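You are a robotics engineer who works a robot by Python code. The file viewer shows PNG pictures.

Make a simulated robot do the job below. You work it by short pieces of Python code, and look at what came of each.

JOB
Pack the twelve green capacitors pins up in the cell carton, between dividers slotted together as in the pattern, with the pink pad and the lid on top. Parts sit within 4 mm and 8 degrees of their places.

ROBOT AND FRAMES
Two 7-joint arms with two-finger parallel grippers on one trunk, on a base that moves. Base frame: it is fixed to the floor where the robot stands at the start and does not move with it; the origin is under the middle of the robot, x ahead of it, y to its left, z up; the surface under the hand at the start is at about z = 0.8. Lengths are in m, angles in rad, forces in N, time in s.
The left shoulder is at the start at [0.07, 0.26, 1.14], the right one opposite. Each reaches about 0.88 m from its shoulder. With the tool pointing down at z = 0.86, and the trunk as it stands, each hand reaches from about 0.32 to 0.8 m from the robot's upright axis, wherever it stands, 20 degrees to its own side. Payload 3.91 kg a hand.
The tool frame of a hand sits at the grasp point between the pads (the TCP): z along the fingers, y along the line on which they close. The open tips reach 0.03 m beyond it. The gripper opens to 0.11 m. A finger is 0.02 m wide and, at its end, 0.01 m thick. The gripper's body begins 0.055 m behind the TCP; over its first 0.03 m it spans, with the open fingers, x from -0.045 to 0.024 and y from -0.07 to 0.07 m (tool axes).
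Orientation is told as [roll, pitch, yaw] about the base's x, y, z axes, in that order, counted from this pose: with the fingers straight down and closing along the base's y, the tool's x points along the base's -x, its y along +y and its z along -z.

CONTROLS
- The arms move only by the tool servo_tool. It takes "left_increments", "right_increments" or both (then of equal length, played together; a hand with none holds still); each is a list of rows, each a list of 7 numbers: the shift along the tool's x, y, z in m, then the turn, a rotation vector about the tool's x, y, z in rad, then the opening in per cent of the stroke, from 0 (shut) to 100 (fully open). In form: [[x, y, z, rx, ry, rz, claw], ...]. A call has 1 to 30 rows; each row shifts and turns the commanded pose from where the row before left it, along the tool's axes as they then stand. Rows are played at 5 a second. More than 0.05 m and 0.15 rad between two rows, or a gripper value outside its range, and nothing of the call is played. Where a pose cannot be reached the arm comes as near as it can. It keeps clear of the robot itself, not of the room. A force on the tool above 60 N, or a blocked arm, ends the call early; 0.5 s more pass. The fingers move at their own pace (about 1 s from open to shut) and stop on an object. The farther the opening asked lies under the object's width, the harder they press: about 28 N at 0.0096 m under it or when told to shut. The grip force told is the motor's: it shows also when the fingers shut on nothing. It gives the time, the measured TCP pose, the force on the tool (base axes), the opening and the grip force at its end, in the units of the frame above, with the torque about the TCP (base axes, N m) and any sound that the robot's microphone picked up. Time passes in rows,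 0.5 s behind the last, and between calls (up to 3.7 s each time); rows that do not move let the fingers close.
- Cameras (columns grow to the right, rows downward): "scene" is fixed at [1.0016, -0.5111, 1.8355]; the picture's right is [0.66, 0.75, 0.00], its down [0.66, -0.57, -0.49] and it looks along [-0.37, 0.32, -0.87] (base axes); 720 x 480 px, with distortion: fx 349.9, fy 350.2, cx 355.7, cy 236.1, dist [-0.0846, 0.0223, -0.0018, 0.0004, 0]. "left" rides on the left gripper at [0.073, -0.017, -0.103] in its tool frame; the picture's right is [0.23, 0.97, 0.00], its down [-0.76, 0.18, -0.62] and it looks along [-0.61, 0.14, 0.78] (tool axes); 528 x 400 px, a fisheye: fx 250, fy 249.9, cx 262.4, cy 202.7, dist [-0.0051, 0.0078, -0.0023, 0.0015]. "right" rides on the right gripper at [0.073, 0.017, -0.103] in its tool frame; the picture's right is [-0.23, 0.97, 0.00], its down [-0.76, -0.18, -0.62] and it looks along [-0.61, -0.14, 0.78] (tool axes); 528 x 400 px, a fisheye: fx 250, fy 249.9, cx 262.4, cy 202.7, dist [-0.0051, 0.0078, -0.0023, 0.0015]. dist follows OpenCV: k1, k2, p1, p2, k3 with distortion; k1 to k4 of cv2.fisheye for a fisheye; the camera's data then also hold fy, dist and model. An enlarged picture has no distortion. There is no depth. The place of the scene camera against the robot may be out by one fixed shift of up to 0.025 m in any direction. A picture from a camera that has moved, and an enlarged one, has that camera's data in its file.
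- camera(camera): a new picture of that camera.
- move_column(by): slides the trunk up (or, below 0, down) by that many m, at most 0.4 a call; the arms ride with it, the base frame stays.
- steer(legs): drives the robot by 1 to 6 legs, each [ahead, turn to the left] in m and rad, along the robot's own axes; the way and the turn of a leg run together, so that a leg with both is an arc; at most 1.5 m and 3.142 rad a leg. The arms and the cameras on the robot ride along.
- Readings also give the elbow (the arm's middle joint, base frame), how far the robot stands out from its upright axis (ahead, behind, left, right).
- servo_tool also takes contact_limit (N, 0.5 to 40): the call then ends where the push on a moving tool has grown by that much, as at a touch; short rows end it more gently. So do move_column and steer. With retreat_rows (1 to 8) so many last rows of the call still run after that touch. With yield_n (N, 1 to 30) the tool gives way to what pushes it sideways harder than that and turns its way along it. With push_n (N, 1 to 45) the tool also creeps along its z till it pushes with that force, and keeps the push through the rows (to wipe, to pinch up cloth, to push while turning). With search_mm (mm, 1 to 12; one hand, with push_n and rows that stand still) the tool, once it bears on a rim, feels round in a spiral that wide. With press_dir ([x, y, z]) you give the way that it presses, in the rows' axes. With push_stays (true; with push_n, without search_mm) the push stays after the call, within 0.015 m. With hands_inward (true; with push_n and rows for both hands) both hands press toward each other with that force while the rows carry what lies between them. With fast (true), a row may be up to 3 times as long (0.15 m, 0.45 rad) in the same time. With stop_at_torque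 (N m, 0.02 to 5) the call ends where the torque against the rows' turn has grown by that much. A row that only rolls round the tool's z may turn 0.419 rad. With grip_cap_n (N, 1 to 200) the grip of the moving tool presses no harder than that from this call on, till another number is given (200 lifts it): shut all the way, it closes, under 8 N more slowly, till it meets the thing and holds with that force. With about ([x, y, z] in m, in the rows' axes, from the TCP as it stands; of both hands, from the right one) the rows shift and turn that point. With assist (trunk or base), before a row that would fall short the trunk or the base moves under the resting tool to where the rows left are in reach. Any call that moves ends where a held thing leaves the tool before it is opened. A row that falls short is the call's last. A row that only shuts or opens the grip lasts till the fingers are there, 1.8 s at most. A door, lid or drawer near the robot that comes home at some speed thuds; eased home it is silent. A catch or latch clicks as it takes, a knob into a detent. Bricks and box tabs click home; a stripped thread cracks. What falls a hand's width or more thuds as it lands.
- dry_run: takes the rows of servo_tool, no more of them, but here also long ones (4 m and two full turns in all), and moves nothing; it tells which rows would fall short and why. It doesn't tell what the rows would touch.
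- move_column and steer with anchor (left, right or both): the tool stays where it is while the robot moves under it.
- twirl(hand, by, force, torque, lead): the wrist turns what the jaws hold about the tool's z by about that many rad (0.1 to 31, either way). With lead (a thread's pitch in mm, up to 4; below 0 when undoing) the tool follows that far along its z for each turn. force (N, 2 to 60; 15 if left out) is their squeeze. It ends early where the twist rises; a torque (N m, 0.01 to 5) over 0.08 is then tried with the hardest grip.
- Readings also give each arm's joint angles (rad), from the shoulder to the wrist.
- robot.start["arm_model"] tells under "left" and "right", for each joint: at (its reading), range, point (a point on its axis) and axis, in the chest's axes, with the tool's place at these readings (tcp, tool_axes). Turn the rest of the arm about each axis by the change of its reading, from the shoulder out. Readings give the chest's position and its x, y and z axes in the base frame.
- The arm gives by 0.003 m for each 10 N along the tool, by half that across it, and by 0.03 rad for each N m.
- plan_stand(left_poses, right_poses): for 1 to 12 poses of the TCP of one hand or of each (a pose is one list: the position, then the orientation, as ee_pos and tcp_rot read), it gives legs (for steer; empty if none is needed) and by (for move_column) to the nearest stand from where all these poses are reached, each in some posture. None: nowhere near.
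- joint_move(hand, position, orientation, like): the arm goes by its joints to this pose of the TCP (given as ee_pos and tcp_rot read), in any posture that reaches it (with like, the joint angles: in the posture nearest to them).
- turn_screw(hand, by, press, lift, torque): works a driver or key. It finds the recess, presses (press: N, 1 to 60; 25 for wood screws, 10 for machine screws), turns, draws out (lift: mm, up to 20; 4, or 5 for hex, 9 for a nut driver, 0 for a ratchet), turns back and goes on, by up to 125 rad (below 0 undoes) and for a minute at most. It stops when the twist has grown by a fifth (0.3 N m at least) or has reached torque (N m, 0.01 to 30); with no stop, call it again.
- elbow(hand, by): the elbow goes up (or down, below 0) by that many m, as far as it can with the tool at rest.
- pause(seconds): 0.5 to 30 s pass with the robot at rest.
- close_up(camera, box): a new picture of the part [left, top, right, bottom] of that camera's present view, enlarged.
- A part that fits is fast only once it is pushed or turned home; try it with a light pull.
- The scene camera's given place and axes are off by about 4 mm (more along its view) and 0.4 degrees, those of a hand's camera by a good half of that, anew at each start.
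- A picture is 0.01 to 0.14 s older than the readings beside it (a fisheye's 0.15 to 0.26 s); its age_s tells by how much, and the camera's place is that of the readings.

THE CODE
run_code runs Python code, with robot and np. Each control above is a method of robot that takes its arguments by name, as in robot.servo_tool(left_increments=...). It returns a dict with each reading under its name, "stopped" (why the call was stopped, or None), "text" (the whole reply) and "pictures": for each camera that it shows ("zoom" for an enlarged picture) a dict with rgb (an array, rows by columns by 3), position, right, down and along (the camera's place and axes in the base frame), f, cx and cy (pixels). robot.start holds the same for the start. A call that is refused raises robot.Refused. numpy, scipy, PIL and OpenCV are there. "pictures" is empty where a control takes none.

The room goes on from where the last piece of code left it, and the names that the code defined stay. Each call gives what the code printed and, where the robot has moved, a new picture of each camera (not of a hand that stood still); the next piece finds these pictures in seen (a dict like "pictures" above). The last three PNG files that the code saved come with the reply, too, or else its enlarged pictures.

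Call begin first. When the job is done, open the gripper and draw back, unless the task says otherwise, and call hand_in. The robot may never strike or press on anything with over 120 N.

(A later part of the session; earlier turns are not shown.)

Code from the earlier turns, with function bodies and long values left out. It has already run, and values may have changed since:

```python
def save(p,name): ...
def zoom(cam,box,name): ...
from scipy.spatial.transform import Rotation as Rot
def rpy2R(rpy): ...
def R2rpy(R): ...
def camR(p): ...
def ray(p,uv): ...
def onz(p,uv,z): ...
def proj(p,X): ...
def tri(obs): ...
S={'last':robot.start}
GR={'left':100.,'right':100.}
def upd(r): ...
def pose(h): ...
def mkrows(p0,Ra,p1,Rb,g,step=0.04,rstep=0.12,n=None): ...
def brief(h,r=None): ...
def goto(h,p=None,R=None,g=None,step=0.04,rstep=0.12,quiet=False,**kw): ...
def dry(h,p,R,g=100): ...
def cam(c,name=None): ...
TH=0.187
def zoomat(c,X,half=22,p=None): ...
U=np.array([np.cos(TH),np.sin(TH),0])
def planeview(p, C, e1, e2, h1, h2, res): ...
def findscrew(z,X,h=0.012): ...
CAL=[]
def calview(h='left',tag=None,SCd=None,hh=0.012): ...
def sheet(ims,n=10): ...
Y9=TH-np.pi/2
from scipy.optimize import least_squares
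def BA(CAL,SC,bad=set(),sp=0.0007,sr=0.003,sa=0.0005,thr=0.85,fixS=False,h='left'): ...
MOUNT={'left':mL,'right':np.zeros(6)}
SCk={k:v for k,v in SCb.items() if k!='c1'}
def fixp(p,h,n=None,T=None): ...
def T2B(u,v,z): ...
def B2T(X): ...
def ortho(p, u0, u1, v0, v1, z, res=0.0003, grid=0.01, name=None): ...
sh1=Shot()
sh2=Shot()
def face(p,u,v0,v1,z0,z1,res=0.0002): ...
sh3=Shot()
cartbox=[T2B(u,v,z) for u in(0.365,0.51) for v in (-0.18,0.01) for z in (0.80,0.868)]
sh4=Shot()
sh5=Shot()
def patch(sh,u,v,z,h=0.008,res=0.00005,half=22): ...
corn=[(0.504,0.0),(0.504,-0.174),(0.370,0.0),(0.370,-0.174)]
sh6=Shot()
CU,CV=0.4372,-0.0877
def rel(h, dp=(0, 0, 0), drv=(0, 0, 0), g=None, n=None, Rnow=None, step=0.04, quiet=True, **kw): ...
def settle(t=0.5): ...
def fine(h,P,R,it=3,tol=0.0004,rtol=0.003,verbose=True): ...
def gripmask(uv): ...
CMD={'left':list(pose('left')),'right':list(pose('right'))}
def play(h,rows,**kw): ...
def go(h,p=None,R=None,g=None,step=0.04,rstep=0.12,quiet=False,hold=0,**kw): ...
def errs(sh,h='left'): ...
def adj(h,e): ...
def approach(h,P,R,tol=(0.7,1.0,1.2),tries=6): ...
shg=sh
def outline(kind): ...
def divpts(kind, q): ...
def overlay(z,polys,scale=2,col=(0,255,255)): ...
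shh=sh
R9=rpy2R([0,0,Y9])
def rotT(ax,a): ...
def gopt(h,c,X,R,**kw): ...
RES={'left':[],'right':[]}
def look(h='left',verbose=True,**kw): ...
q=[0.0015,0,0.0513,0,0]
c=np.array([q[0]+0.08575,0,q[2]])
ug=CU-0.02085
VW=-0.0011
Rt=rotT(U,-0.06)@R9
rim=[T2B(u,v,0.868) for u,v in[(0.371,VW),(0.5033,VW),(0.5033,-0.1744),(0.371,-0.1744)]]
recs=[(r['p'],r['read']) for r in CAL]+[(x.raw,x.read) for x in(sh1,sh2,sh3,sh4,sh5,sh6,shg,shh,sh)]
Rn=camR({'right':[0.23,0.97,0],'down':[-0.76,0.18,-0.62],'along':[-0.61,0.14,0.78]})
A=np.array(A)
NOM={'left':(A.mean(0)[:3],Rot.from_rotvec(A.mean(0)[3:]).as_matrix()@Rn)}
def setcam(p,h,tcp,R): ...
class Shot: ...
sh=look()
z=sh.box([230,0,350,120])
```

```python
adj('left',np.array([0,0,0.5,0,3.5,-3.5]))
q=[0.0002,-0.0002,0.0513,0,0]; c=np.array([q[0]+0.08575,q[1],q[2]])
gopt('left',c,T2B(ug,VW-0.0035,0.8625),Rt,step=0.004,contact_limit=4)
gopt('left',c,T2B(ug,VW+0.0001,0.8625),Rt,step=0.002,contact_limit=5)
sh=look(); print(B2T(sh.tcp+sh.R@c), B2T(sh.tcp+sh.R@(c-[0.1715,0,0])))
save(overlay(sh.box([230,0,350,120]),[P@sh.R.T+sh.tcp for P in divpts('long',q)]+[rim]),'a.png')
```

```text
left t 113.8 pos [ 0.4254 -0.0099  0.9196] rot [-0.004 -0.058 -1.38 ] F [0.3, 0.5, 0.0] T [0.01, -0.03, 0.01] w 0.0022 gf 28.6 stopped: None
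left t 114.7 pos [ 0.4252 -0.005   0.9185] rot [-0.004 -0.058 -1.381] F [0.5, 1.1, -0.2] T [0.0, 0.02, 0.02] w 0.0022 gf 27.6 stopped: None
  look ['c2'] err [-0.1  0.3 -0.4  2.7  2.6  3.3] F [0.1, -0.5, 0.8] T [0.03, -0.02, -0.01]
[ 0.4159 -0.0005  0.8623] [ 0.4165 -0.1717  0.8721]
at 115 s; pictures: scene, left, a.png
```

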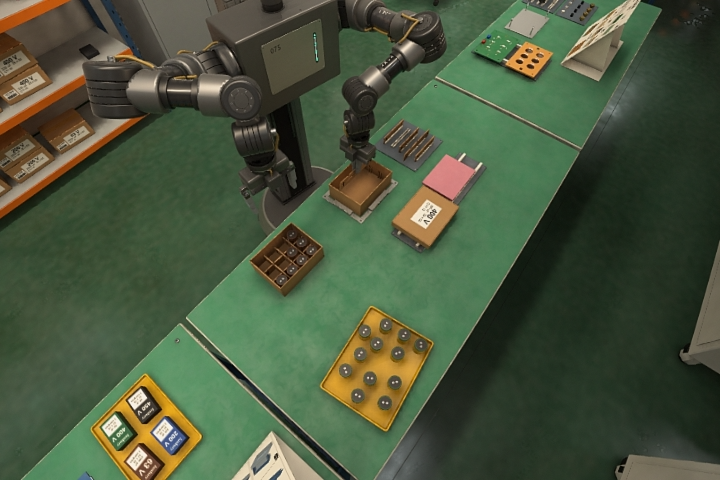

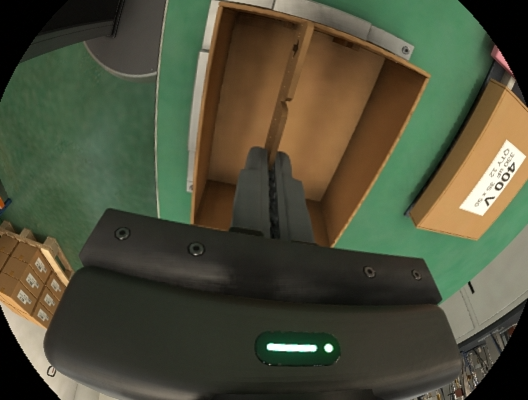

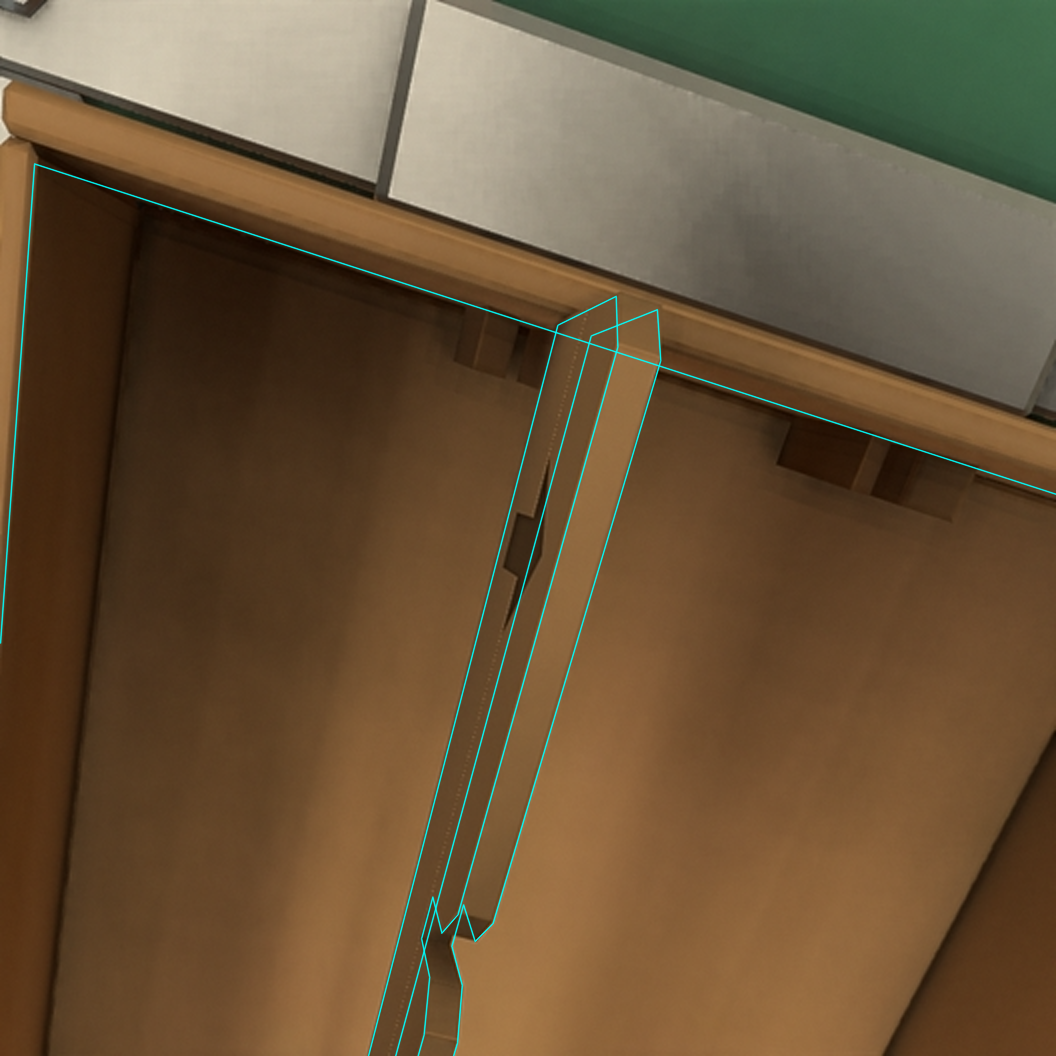

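```python
gopt('left',c,T2B(ug,VW+0.0003,0.860),R9,step=0.003,rstep=0.02,contact_limit=5)
gopt('left',c,T2B(ug,VW+0.0003,0.842),R9,step=0.005,contact_limit=5)
sh=look(); print(B2T(sh.tcp+sh.R@c), B2T(sh.tcp+sh.R@(c-[0.1715,0,0])))
save(overlay(sh.box([230,0,350,120]),[P@sh.R.T+sh.tcp for P in divpts('long',q)]+[rim]),'a.png')
```

```text
left t 116.2 pos [ 0.4247 -0.0085  0.9117] rot [-0.003  0.    -1.378] F [-0.2, 0.2, 0.1] T [-0.02, 0.02, 0.01] w 0.0022 gf 28.2 stopped: None
left t 117.4 pos [ 0.4244 -0.0088  0.8931] rot [-0.003  0.    -1.38 ] F [0.0, 1.0, -0.1] T [-0.02, -0.02, 0.0] w 0.0022 gf 27.7 stopped: None
  look ['c2'] err [-0.4 -0.5 -0.   1.2  2.6  3.9] F [0.0, -0.5, -1.4] T [0.02, -0.01, 0.0]
[ 0.4155 -0.0012  0.8421] [ 0.4162 -0.1727  0.8419]
at 118 s; pictures: scene, left, a.png
```

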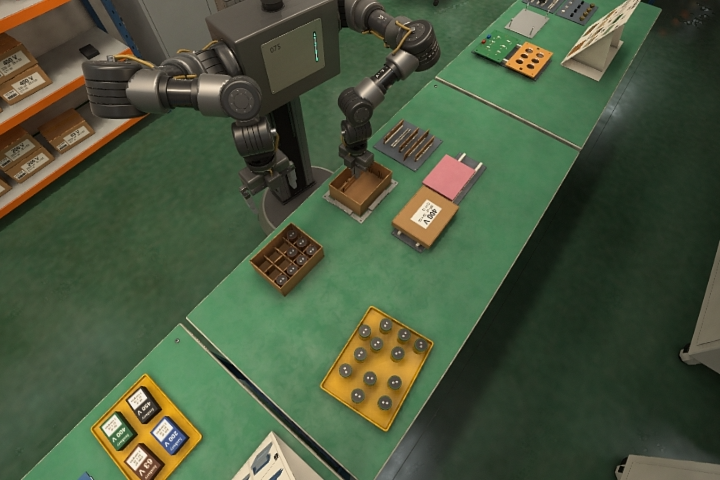

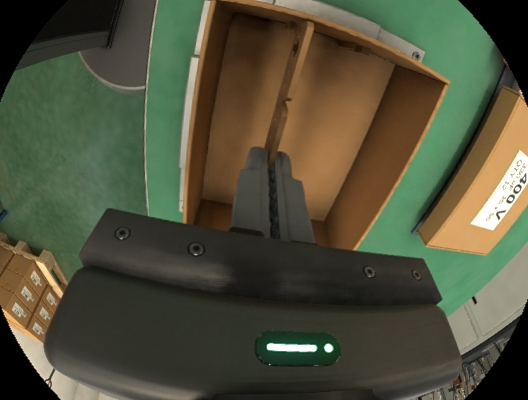

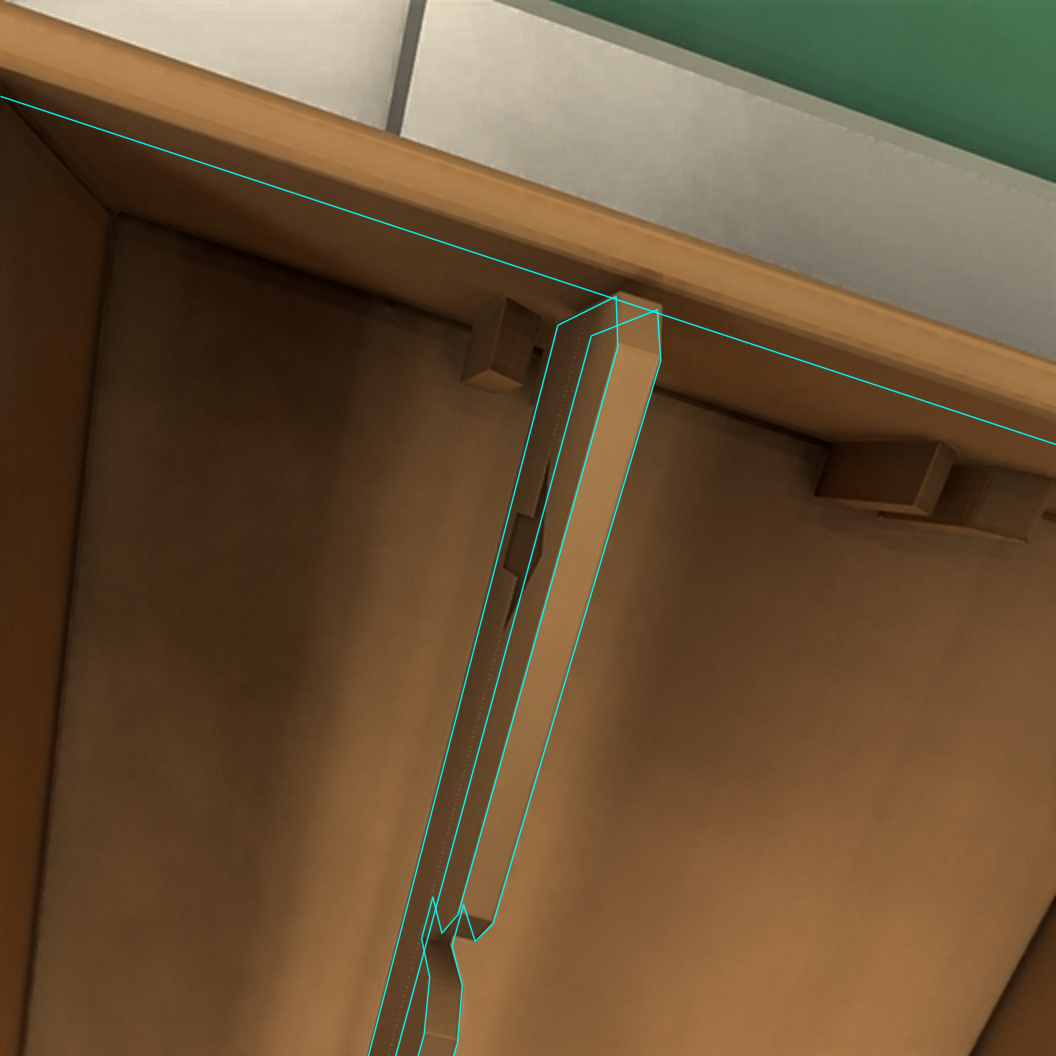

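```python
gopt('left',c,T2B(ug+0.0002,VW+0.0008,0.812),R9,step=0.004,contact_limit=6)
print(B2T(pose('left')[0]+pose('left')[1]@c))
if not S['last']['stopped']:
    gopt('left',c,T2B(ug+0.0002,VW+0.0008,0.799),R9,step=0.002,contact_limit=5)
sh=look(); print(B2T(sh.tcp+sh.R@c), B2T(sh.tcp+sh.R@(c-[0.1715,0,0])))
save(overlay(sh.box([230,0,350,120]),[P@sh.R.T+sh.tcp for P in divpts('long',q)]),'a.png')
```

```text
left t 120.0 pos [ 0.4259 -0.0071  0.8609] rot [-0.003  0.    -1.38 ] F [-0.6, -0.2, -0.5] T [-0.02, -0.01, -0.03] w 0.0022 gf 27.5 stopped: None
[ 0.4165 -0.0002  0.8096]
left t 122.1 pos [ 0.4244 -0.0079  0.8522] rot [-0.003  0.    -1.38 ] F [0.1, -1.3, 0.8] T [0.02, 0.02, 0.01] w 0.0022 gf 28.1 stopped: stopped in row 7 (left hand): the force on the tool changed by as much as was asked; the commanded pose now lies on the row's line, as far along as the tool got
  look [] err [ 0.9 -0.  -0.4  0.9 -0.3  0.1] F [0.1, 0.1, 1.6] T [-0.02, 0.0, 0.02]
[ 0.4157 -0.0007  0.8006] [ 0.4164 -0.1722  0.8004]
at 123 s; pictures: scene, left, a.png
```

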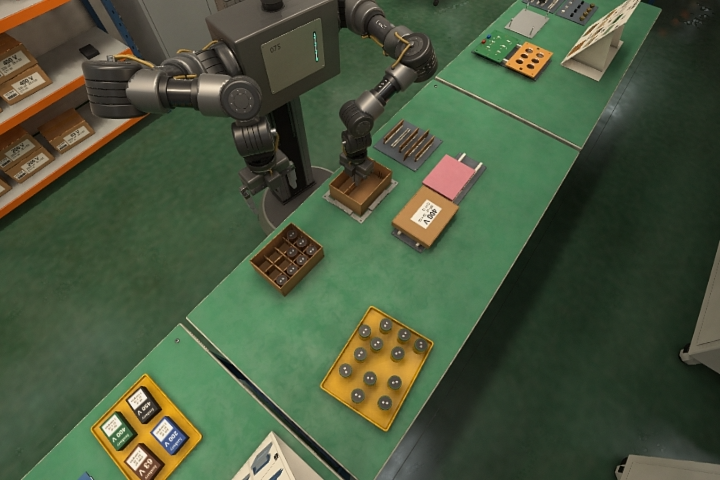

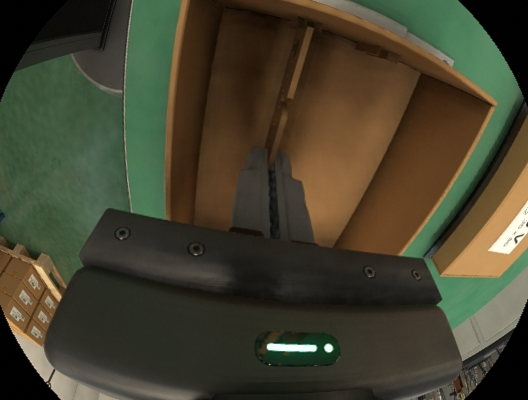

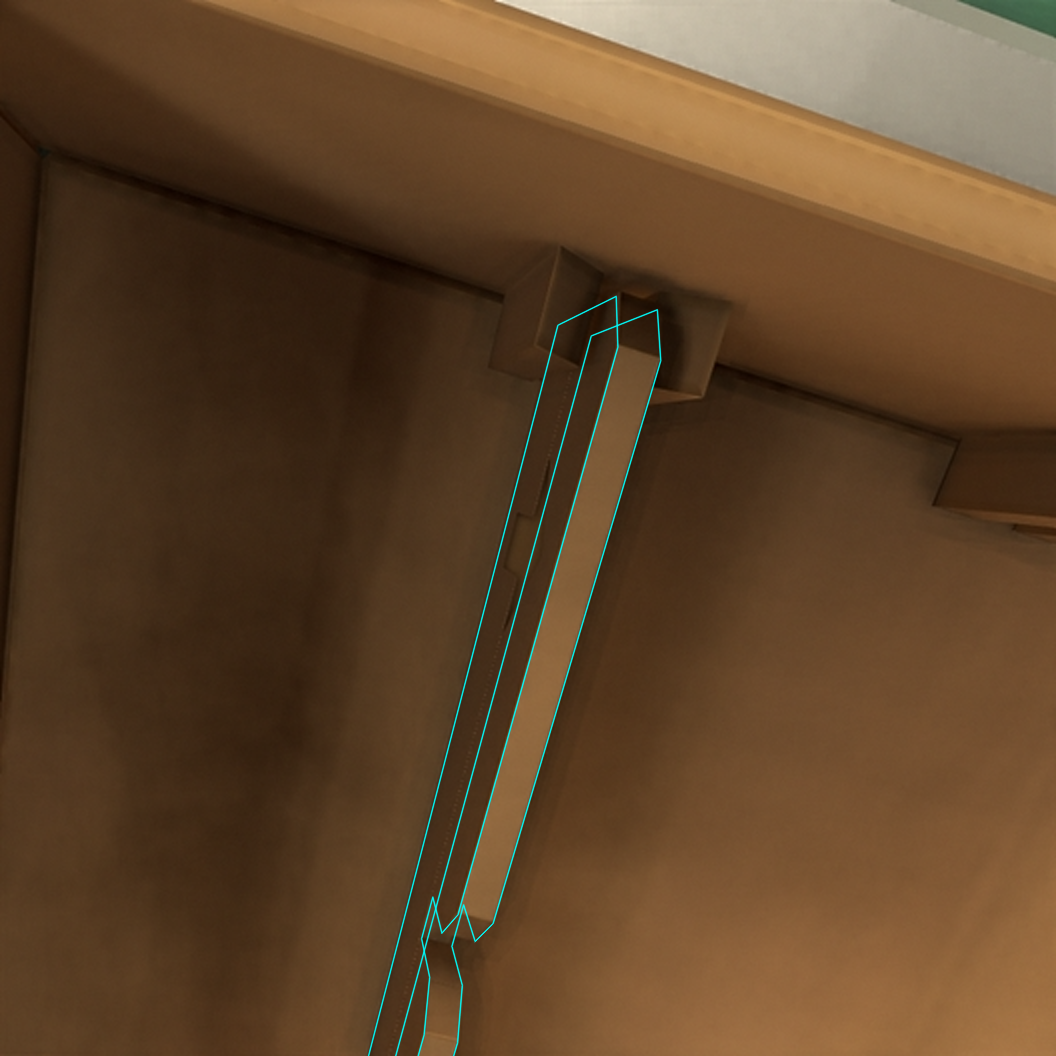

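```python
zz=pose('left')[0][2]; P=T2B(ug+0.0002,VW+0.0008,0.8)-R9@c; P[2]=zz; CMD['left']=[P,R9.copy()]
def play(h,rows,**kw):
    r=None
    for i in range(0,len(rows),30):
        ch=rows[i:i+30]
        r=upd(robot.servo_tool(**{h+'_increments':ch},**kw))
        p,R=CMD[h]; path=[(p,R)]
        for row in ch:
            p=p+R@np.array(row[:3]); R=R@Rot.from_rotvec(row[3:6]).as_matrix(); path.append((p,R))
        if any(k in kw for k in('yield_n','push_n','assist','about')):
            CMD[h]=list(pose(h))
        elif r['stopped']:
            pm,Rm=pose(h); best=None
            for (pa,Ra),(pb,Rb) in zip(path[:-1],path[1:]):
                rv=Rot.from_matrix(Ra.T@Rb).as_rotvec()
                for t in np.linspace(0,1,41):
                    pp=pa+t*(pb-pa); RR=Ra@Rot.from_rotvec(rv*t).as_matrix()
                    d=np.linalg.norm(pp-pm)+0.1*Rot.from_matrix(RR.T@Rm).magnitude()
                    if best is None or d<best[0]: best=(d,pp,RR)
            CMD[h]=[best[1],best[2]] if best[0]<0.006 else [pm,Rm]
        else: CMD[h]=[p,R]
        if r['stopped']: break
    GR[h]=rows[-1][6]
    return r
go('left',g=18,hold=1)
go('left',CMD['left'][0]+[0,0,0.03],step=0.01)
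go('left',T2B(0.44,-0.06,0.96),step=0.03)
go('left',T2B(0.44,-0.085,0.96),[0,0.25,Y9],g=60)
sh=look()
zD=sh.around(cartbox); save(zD,'a.png')
save(np.hstack([patch(sh,u,v,0.868) for u,v in corn]),'b.png')
```

```text
left t 123.6 pos [ 0.4243 -0.0079  0.8521] rot [-0.003  0.    -1.38 ] F [0.4, 0.3, 0.5] T [0.0, 0.0, -0.03] w 0.0201 gf 0.1 stopped: None
left t 124.6 pos [ 0.4252 -0.0062  0.8817] rot [-0.003  0.    -1.38 ] F [0.0, 0.6, -0.4] T [-0.01, 0.0, -0.01] w 0.0201 gf 0.0 stopped: None
left t 125.7 pos [0.4431 0.0237 0.9596] rot [-0.003 -0.001 -1.38 ] F [0.4, 0.6, 0.5] T [0.0, 0.03, 0.03] w 0.0201 gf 0.1 stopped: None
left t 126.9 pos [ 0.448  -0.0027  0.9607] rot [ 0.001  0.249 -1.379] F [0.5, 0.1, -0.3] T [-0.03, -0.01, 0.02] w 0.0654 gf 0.2 stopped: None
  look ['r3'] err [-0.6 -1.   0.5 -1.3 -1.2  2.5] F [0.1, 0.0, 0.3] T [0.01, 0.01, 0.03]
at 127 s; pictures: scene, left, a.png, b.png
```

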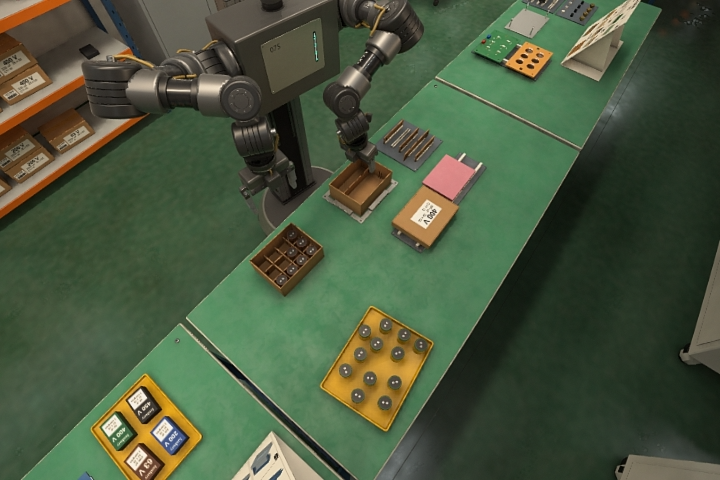

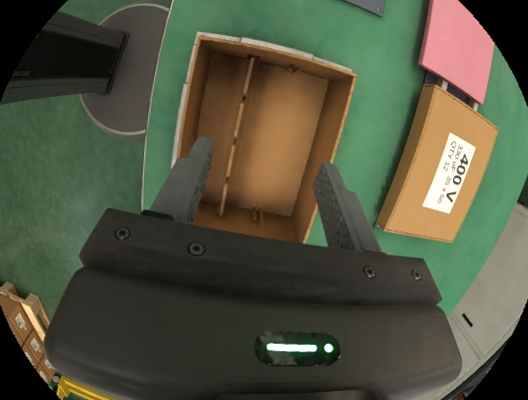

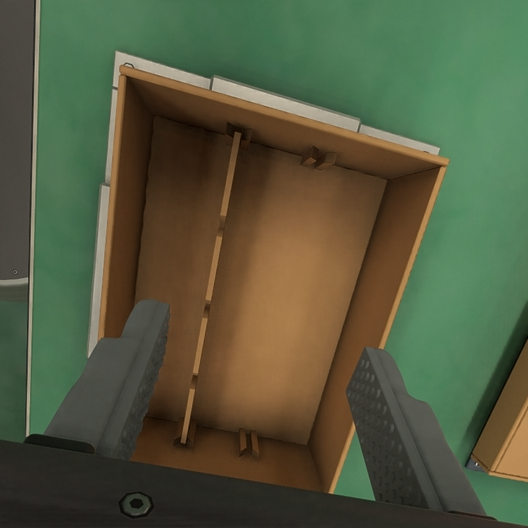

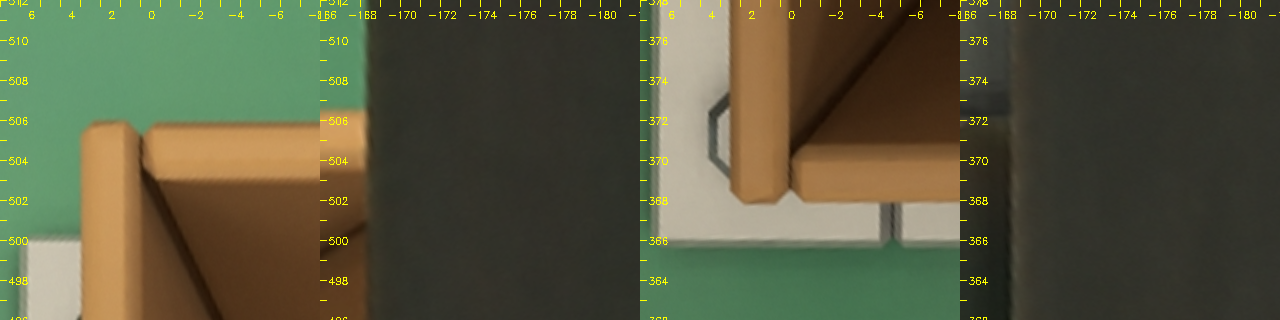

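```python
VW=0.0003
def pickdiv(u,kind,zt=0.8545):
    go('left',T2B(u,0.2024,0.95),R9,g=22,quiet=True)
    go('left',T2B(u,0.2024,0.875),R9,step=0.02,quiet=True); look()
    P=T2B(u,0.2024,zt)
    for i in range(6):
        if i: go('left',P+[0,0,0.002],R9,quiet=True)
        go('left',P,R9,step=0.008,quiet=True,contact_limit=5); sh=look(); e=RES['left'][-1]
        if abs(e[0])<0.8 and abs(e[1])<1.5 and abs(e[2])<1.5: break
    go('left',g=0,hold=2); sh=look()
    qq=sh.R.T@(T2B(u,0.2024,0.804)-sh.tcp); print('q',qq)
    go('left',T2B(u,0.2024,0.875),step=0.007,contact_limit=10)
    go('left',T2B(u,0.2024,0.95),step=0.02)
    return [qq[0],-0.0002,qq[2],0,0]
q=pickdiv(0.4826,'long')
sh=look(); save(overlay(sh.box([230,0,350,120]),[P@sh.R.T+sh.tcp for P in divpts('long',q)]),'a.png')
```

```text
look ['r2'] err [-2.6  0.9 -0.7  1.9  3.6 -0.3] F [-0.2, -0.6, 0.5] T [0.02, -0.01, -0.01]
  look ['r2'] err [-1.8 -0.1 -1.4  2.1  3.6 -1.4] F [0.0, -0.7, -0.3] T [0.02, -0.01, 0.0]
  look ['r2'] err [-1.5 -0.2 -0.9  2.2  3.5 -1.3] F [0.3, -0.5, -0.5] T [0.01, 0.02, -0.01]
  look ['r2'] err [-0.7 -0.3 -0.9  2.5  3.  -0.7] F [0.5, -0.5, -0.6] T [0.04, 0.0, -0.02]
left t 137.4 pos [0.4365 0.2872 0.8541] rot [ 0.001  0.002 -1.385] F [4.5, 0.7, 0.0] T [-0.02, -0.17, -0.02] w 0.0023 gf 28.2 stopped: None
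  look ['r2'] err [ 0.2  0.1 -0.4  2.8 -1.9 -1. ] F [3.2, 1.2, 0.7] T [0.03, -0.13, -0.04]
q [-0.0002 -0.0003  0.0501]
left t 139.1 pos [0.4349 0.2888 0.8735] rot [-0.003  0.002 -1.383] F [-0.6, -1.0, -0.8] T [-0.01, 0.0, -0.03] w 0.0023 gf 28.1 stopped: None
left t 140.4 pos [0.4345 0.2862 0.9466] rot [-0.003  0.004 -1.383] F [0.0, 1.2, -0.4] T [0.01, -0.01, -0.02] w 0.0023 gf 28.0 stopped: None
  look ['r0', 'r2'] err [-3.  -1.2 -2.4  2.6  3.9  0.2] F [0.2, -0.5, -0.2] T [0.0, -0.01, 0.0]
at 141 s; pictures: scene, left, a.png
```

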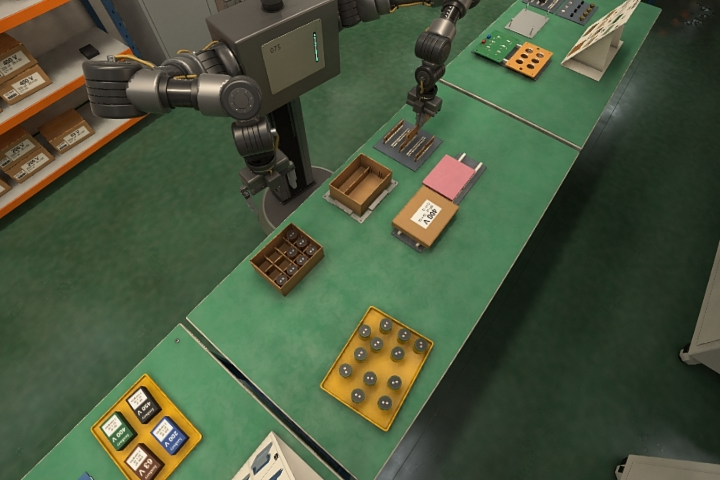

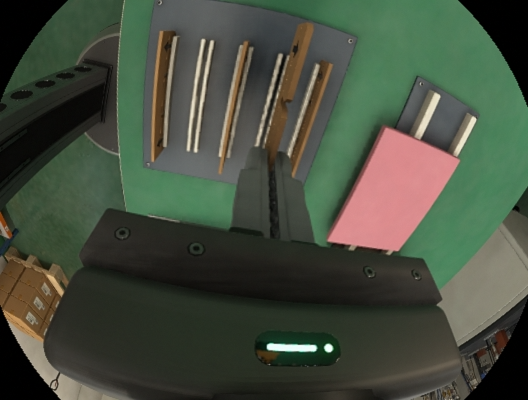

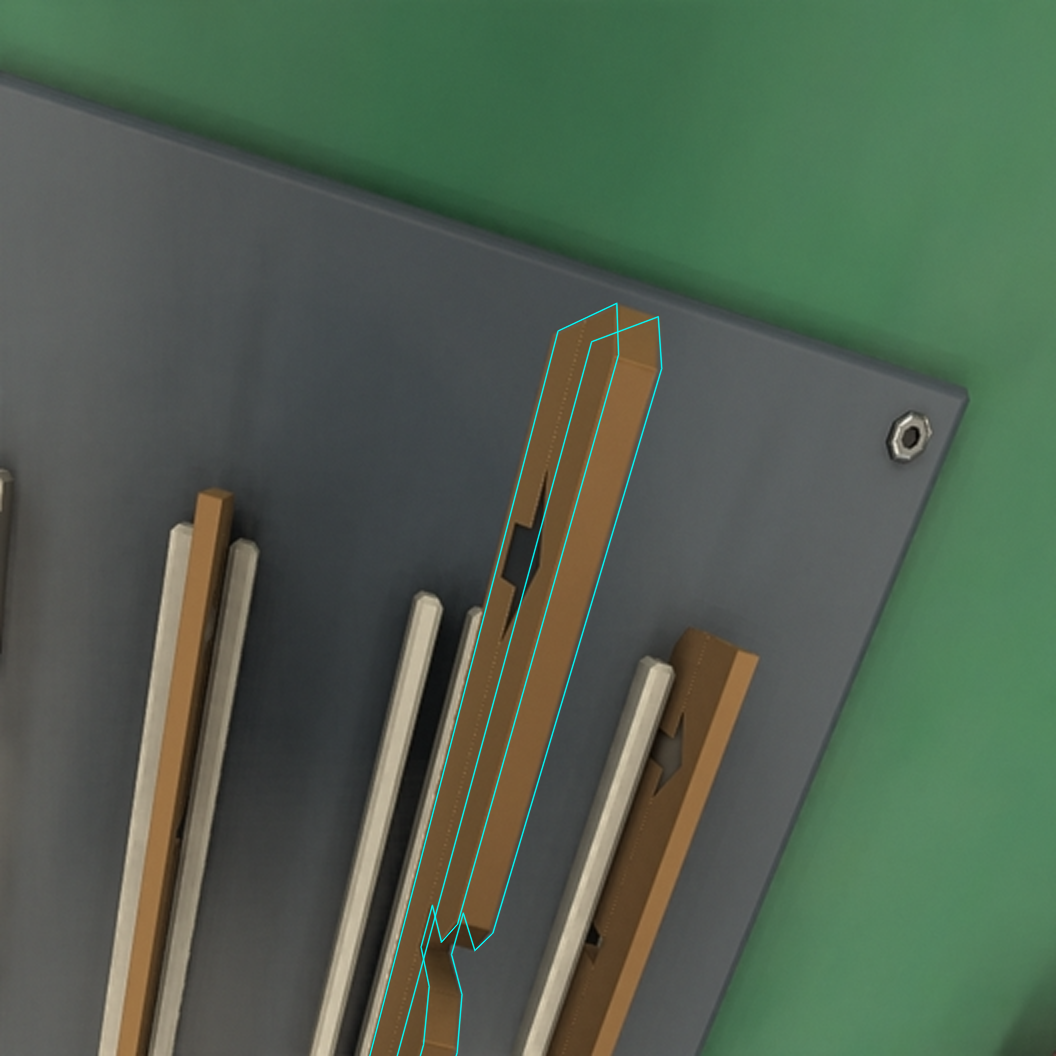

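```python
adj('left',np.array([-1.2,-0.2,-0.8,1.5,2,0.5]))
c=np.array([q[0]+0.08575,q[1],q[2]]); ug=CU+0.02085
gopt('left',c,T2B(ug,VW-0.004,0.895),Rt); sh=look()
gopt('left',c,T2B(ug,VW-0.004,0.874),Rt,step=0.01); sh=look()
gopt('left',c,T2B(ug,VW-0.0035,0.8625),Rt,step=0.004,contact_limit=4)
assert not S['last']['stopped']
gopt('left',c,T2B(ug,VW-0.0003,0.8625),Rt,step=0.002,contact_limit=5)
sh=look(); print(B2T(sh.tcp+sh.R@c), B2T(sh.tcp+sh.R@(c-[0.1715,0,0])))
gopt('left',c,T2B(ug,VW-0.0003,0.860),R9,step=0.003,rstep=0.02,contact_limit=5)
assert not S['last']['stopped']
gopt('left',c,T2B(ug,VW-0.0008,0.842),R9,step=0.005,contact_limit=5)
sh=look(); print(B2T(sh.tcp+sh.R@c), B2T(sh.tcp+sh.R@(c-[0.1715,0,0])))
save(overlay(sh.box([230,0,350,120]),[P@sh.R.T+sh.tcp for P in divpts('long',q)],scale=1.5),'a.png')
```

```text
left t 143.1 pos [0.4659 0.0009 0.9483] rot [-0.002 -0.062 -1.382] F [-1.0, 0.0, -0.3] T [0.01, 0.04, -0.03] w 0.0023 gf 28.1 stopped: None
  look ['c2'] err [ 0.4  0.4 -1.2 -1.3  1.9  1.6] F [0.4, -0.1, -0.2] T [0.05, 0.02, 0.02]
left t 144.5 pos [0.4674 0.0009 0.9286] rot [-0.003 -0.062 -1.382] F [1.0, 0.1, -0.1] T [0.0, 0.02, 0.01] w 0.0023 gf 28.0 stopped: None
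  look ['c2'] err [ 1.1  0.6 -0.4 -1.4  1.8  1.6] F [-0.4, 0.9, 0.4] T [0.0, 0.03, 0.01]
left t 146.0 pos [0.4662 0.0019 0.9183] rot [-0.002 -0.062 -1.382] F [0.0, -0.2, 0.0] T [0.0, -0.01, 0.0] w 0.0023 gf 27.9 stopped: None
left t 146.8 pos [0.4654 0.0059 0.9186] rot [ 0.001 -0.062 -1.383] F [-0.4, 0.5, 0.1] T [0.01, 0.02, 0.02] w 0.0023 gf 27.9 stopped: None
  look ['c2'] err [ 0.4  1.2  1.1 -1.6  0.2  1.1] F [0.1, 0.2, 1.4] T [-0.02, -0.01, 0.03]
[0.4584 0.0011 0.8635] [ 0.4586 -0.1701  0.874 ]
left t 148.3 pos [0.4669 0.0019 0.9097] rot [-0.001 -0.002 -1.382] F [0.3, 0.3, -0.2] T [-0.02, 0.04, 0.03] w 0.0023 gf 28.0 stopped: None
left t 149.5 pos [0.4666 0.0014 0.8921] rot [-0.001 -0.004 -1.382] F [0.3, 0.0, -0.6] T [-0.01, -0.01, -0.01] w 0.0023 gf 27.9 stopped: None
  look ['c2'] err [ 0.8  1.2  1.  -4.3  2.4  1.6] F [0.1, 0.0, 0.7] T [0.01, 0.0, -0.01]
[0.4586 0.0005 0.8427] [ 0.4589 -0.171   0.8434]
at 150 s; pictures: scene, left, a.png
```

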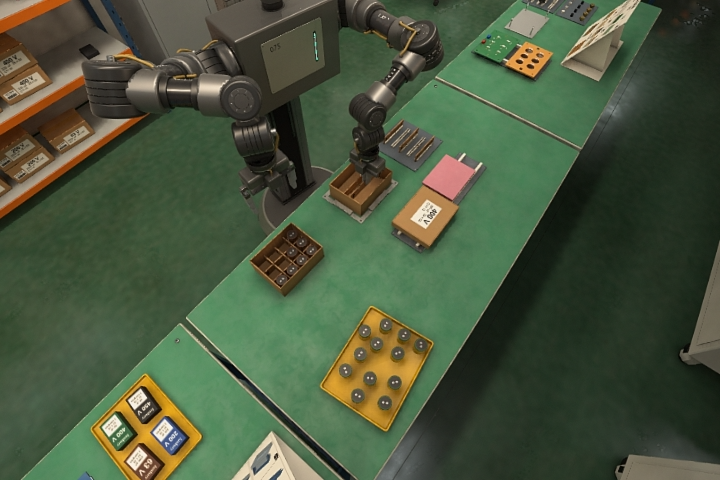

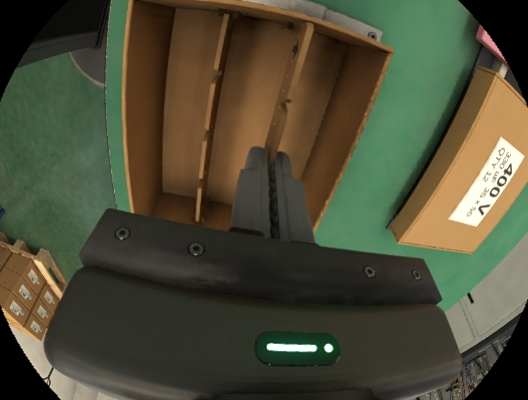

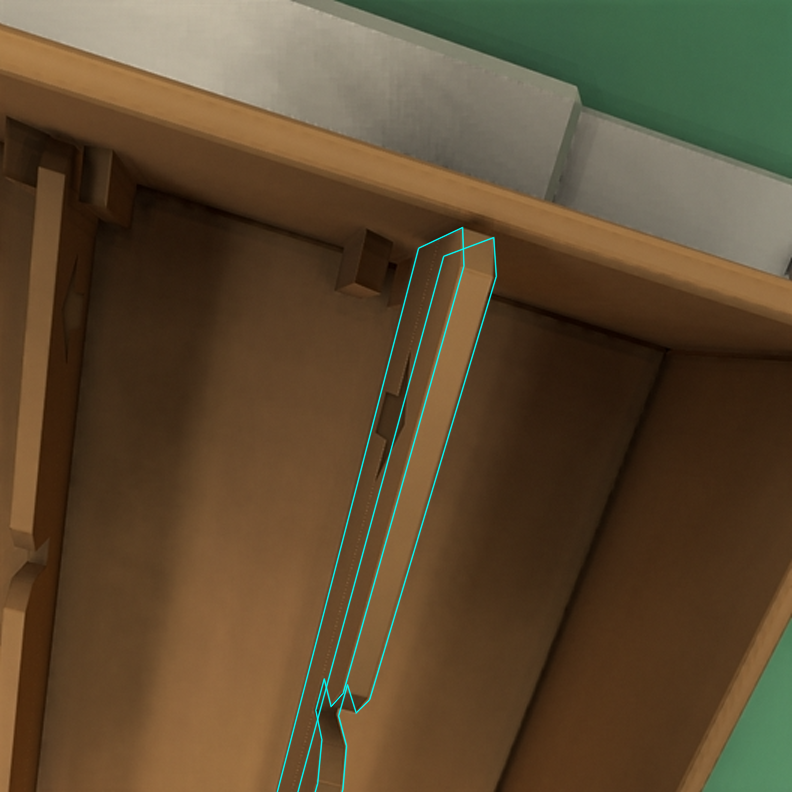

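```python
adj('left',np.array([0.5,0.5,0.3,-1,1,1]))
gopt('left',c,T2B(ug,VW-0.0003,0.812),R9,step=0.004,contact_limit=6)
assert not S['last']['stopped']
gopt('left',c,T2B(ug,VW-0.0003,0.798),R9,step=0.002,contact_limit=5)
sh=look(); zb=B2T(sh.tcp+sh.R@c); print(zb, B2T(sh.tcp+sh.R@(c-[0.1715,0,0])))
assert zb[2]<0.8035
go('left',g=18,hold=1)
go('left',CMD['left'][0]+[0,0,0.03],step=0.01)
go('left',T2B(0.44,-0.06,0.96),step=0.03)
go('left',T2B(0.45,-0.0875,0.96),[0,0,TH-np.pi],g=100)
sh=look()
zD=sh.around(cartbox); save(zD,'a.png')
save(np.hstack([patch(sh,u,v,0.868) for u,v in corn]),'b.png')
save(ortho(zD,0.36,0.515,-0.185,0.01,0.838,res=0.0002),'c.png')
```

```text
left t 152.0 pos [0.4663 0.0018 0.8608] rot [-0.003 -0.004 -1.382] F [-0.7, -0.1, -0.1] T [-0.01, 0.03, -0.02] w 0.0023 gf 28.0 stopped: None
left t 154.1 pos [0.466  0.0007 0.8519] rot [-0.002  0.    -1.383] F [-0.4, -1.2, 0.5] T [-0.01, -0.04, -0.01] w 0.0023 gf 28.4 stopped: stopped in row 7 (left hand): the force on the tool changed by as much as was asked; the commanded pose now lies on the row's line, as far along as the tool got
  look [] err [-0.6 -0.1  0.5  0.7  2.   0.8] F [0.4, 1.1, 0.8] T [0.0, 0.02, 0.0]
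[ 0.4572 -0.0001  0.8023] [ 0.4574 -0.1716  0.8022]
left t 155.6 pos [0.4661 0.0005 0.8517] rot [-0.002  0.002 -1.383] F [0.4, 0.1, 0.8] T [-0.03, 0.01, 0.0] w 0.0202 gf 0.1 stopped: None
left t 156.6 pos [0.4662 0.0025 0.8814] rot [-0.002  0.002 -1.383] F [0.3, 0.2, 0.3] T [0.0, 0.0, -0.01] w 0.0202 gf 0.1 stopped: None
left t 157.7 pos [0.4428 0.0229 0.9606] rot [ 0.     0.    -1.383] F [0.3, -0.2, -0.3] T [0.03, -0.02, 0.03] w 0.0202 gf 0.0 stopped: None
left t 161.0 pos [ 0.4587 -0.0021  0.9595] rot [-0.001  0.001 -2.961] F [-0.4, -0.3, 0.2] T [0.0, -0.01, -0.02] w 0.1098 gf 0.0 stopped: None
  look ['c2', 'r0', 'r3', 'c1'] err [ 0.4  0.8 -1.2  1.1  1.7 -1.9] F [0.4, -0.1, 0.1] T [0.02, -0.02, 0.01]
at 162 s; pictures: scene, left, a.png, b.png, c.png
```

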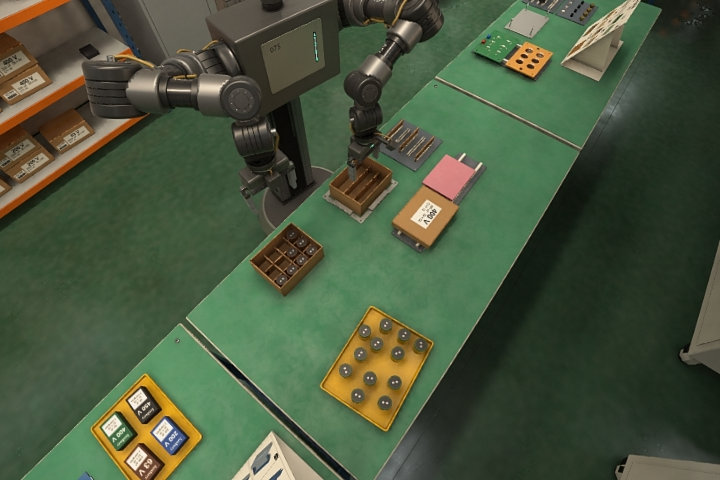

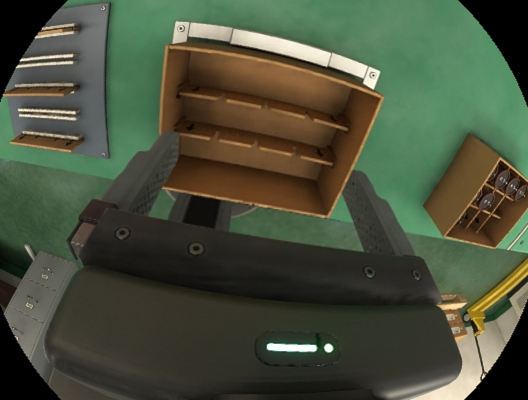

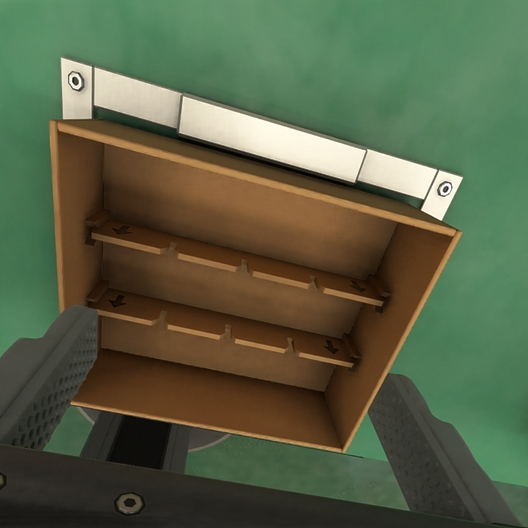

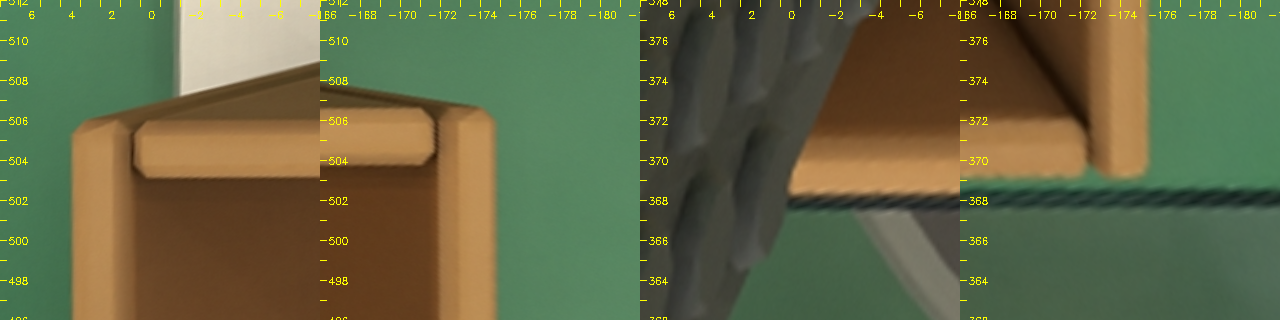

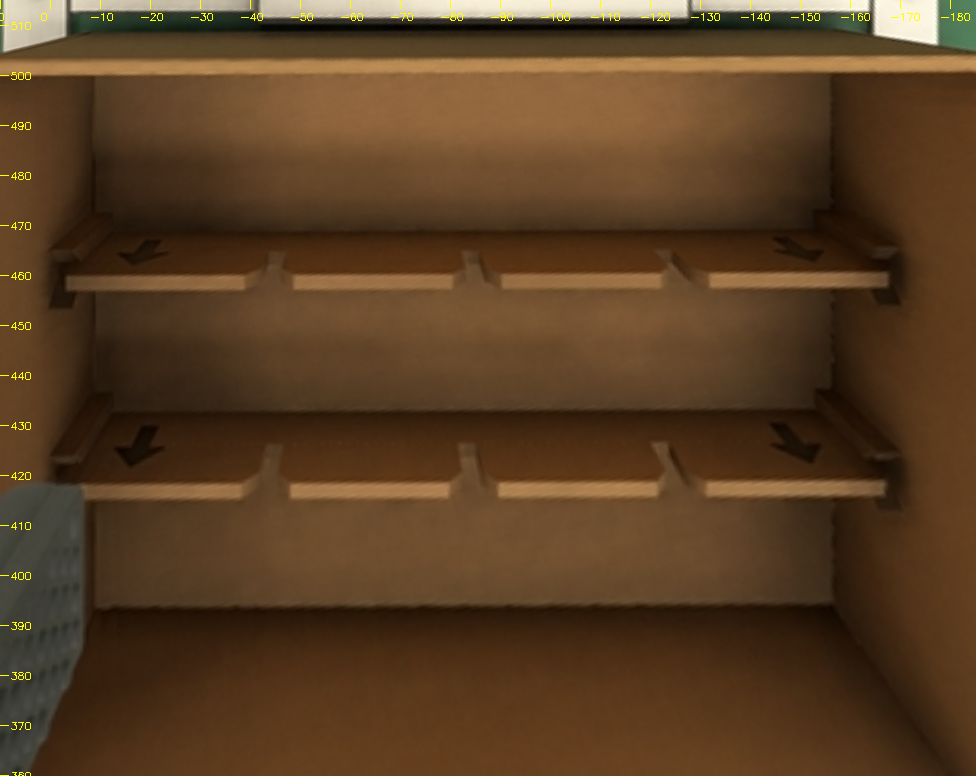

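```python
def dry(h,p,R,g=100,n=10):
    p0,Ra=CMD[h]
    if np.ndim(R)==1: R=rpy2R(R)
    return robot.dry_run(**{h+'_increments':mkrows(p0,Ra,np.array(p),R,g,n=n)})['text']
go('left',T2B(0.47,0.1,0.97),R9,g=22)
print(dry('left',T2B(0.376,0.2024,0.95),R9),dry('left',T2B(0.376,0.2024,0.854),R9))
q=pickdiv(0.5183,'short')
sh=look(); save(overlay(sh.box([230,20,350,140]),[P@sh.R.T+sh.tcp for P in divpts('short',q)],scale=1.5),'a.png')
```

```text
left t 164.8 pos [0.4429 0.1864 0.9681] rot [ 0.004 -0.003 -1.378] F [0.0, 0.4, 0.0] T [-0.01, -0.03, 0.02] w 0.0237 gf 0.1 stopped: None
left hand would fall short: row 9, 10 (row 9: joint 3, 4 at its end (1 is at the shoulder); short by 0.005 m and 0.0 rad; the last pose is in reach with the trunk moved by 0.05 m; with assist the robot looks for a place from which the rows are in reach) every row is in reach
  look ['r0', 'r2'] err [-0.7 -0.4 -0.8 -2.6 -0.3  2.1] F [-0.2, -0.3, 0.8] T [0.04, 0.03, 0.01]
  look ['r2'] err [-0.7  0.2 -0.7 -1.8 -0.2  0.5] F [0.0, -0.4, 0.8] T [-0.03, 0.0, -0.01]
left t 170.4 pos [0.4713 0.2964 0.8536] rot [ 0.003 -0.004 -1.384] F [2.1, 0.8, -0.7] T [0.04, -0.03, -0.05] w 0.0018 gf 27.7 stopped: None
  look ['r2'] err [ 0.4  0.4 -1.  -3.9 -3.6 -1. ] F [2.5, 0.9, 0.5] T [0.03, -0.08, -0.04]
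q [-0.0002 -0.0005  0.0495]
left t 172.1 pos [0.4702 0.2949 0.8737] rot [ 0.002 -0.002 -1.38 ] F [0.4, 0.2, -0.3] T [0.01, -0.01, -0.04] w 0.0018 gf 28.0 stopped: None
left t 173.5 pos [0.4709 0.2965 0.9506] rot [ 0.001 -0.003 -1.383] F [0.4, 0.1, -0.5] T [-0.02, 0.03, 0.01] w 0.0018 gf 27.6 stopped: None
  look ['r0', 'r2'] err [-1.6  0.1 -0.4 -3.8 -0.6  1.9] F [0.9, 0.5, -0.9] T [0.01, -0.01, 0.0]
at 174 s; pictures: scene, left, a.png
```

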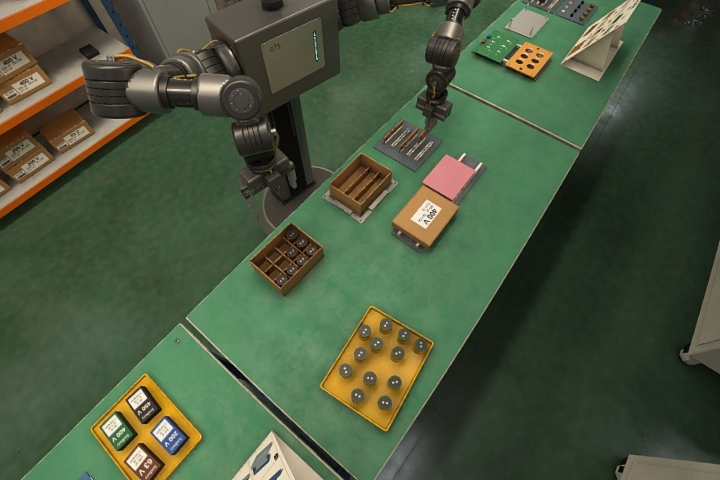

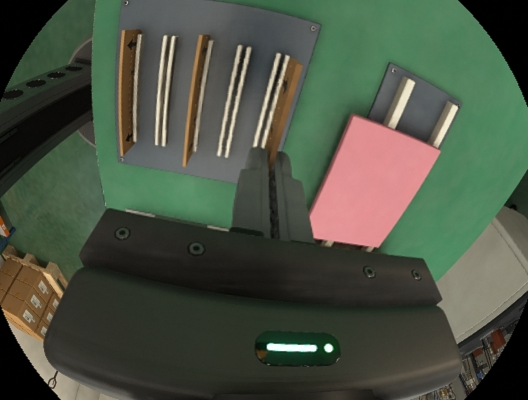

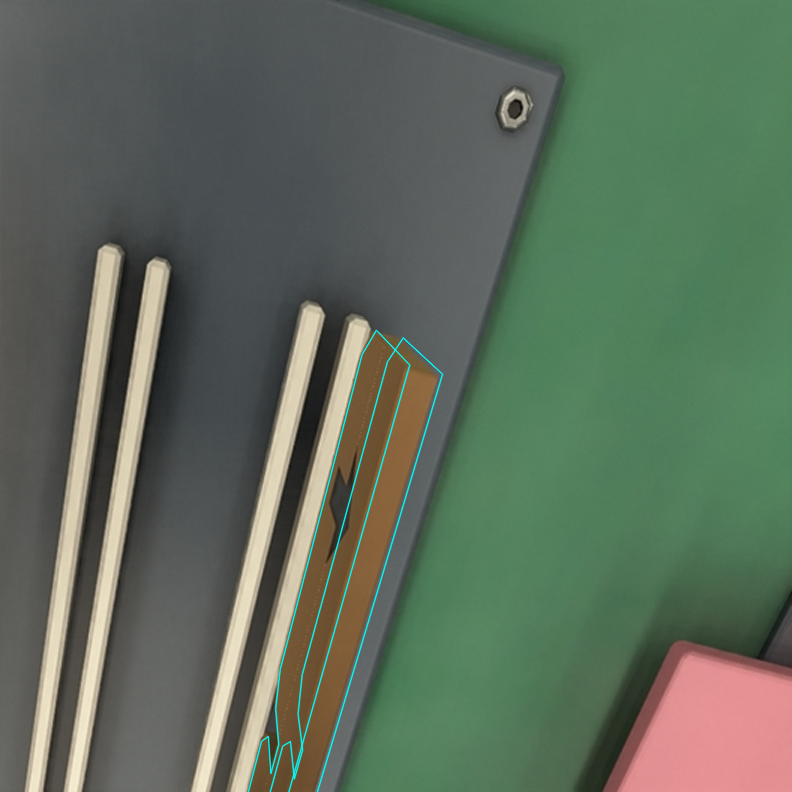

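```python
RF=rpy2R([0,0,TH-np.pi]); CU,CV=0.4375,-0.0854
cb=np.array(q[:3])
def overslot(v):
    go('left',T2B(0.47,0.08,0.97),[0,0,Y9-0.7],quiet=True)
    gopt('left',cb,T2B(CU,v,0.90),RF,quiet=True); look()
    gopt('left',cb,T2B(CU,v,0.874),RF,step=0.01,quiet=True); look()
    gopt('left',cb,T2B(CU,v,0.844),RF,step=0.005,contact_limit=5); sh=look()
    print(B2T(sh.tcp+sh.R@cb)); return sh
sh=overslot(-0.0852)
save(overlay(sh.box([200,30,350,180]),[P@sh.R.T+sh.tcp for P in divpts('short',q)],scale=1.5),'a.png')
```

```text
look ['c2', 'r0', 'c1'] err [-1.3  2.5 -3.  -3.4 -2.6  4. ] F [0.0, 0.3, 0.0] T [-0.02, -0.03, 0.03]
  look ['c2', 'r0', 'c1'] err [-0.9  1.7 -2.5 -3.5 -1.5  4.7] F [-0.2, -0.1, -0.3] T [0.03, 0.01, -0.02]
left t 181.5 pos [ 0.444  -0.0031  0.8909] rot [ 0.004  0.004 -2.951] F [0.6, 0.2, -0.1] T [0.02, -0.01, -0.02] w 0.0018 gf 28.5 stopped: None
  look ['c2', 'r0', 'c1'] err [-0.6  0.4 -2.5 -2.8 -2.5  4.2] F [0.0, 0.2, -0.8] T [0.01, 0.01, 0.0]
[ 0.437  -0.0849  0.8415]
at 182 s; pictures: scene, left, a.png
```

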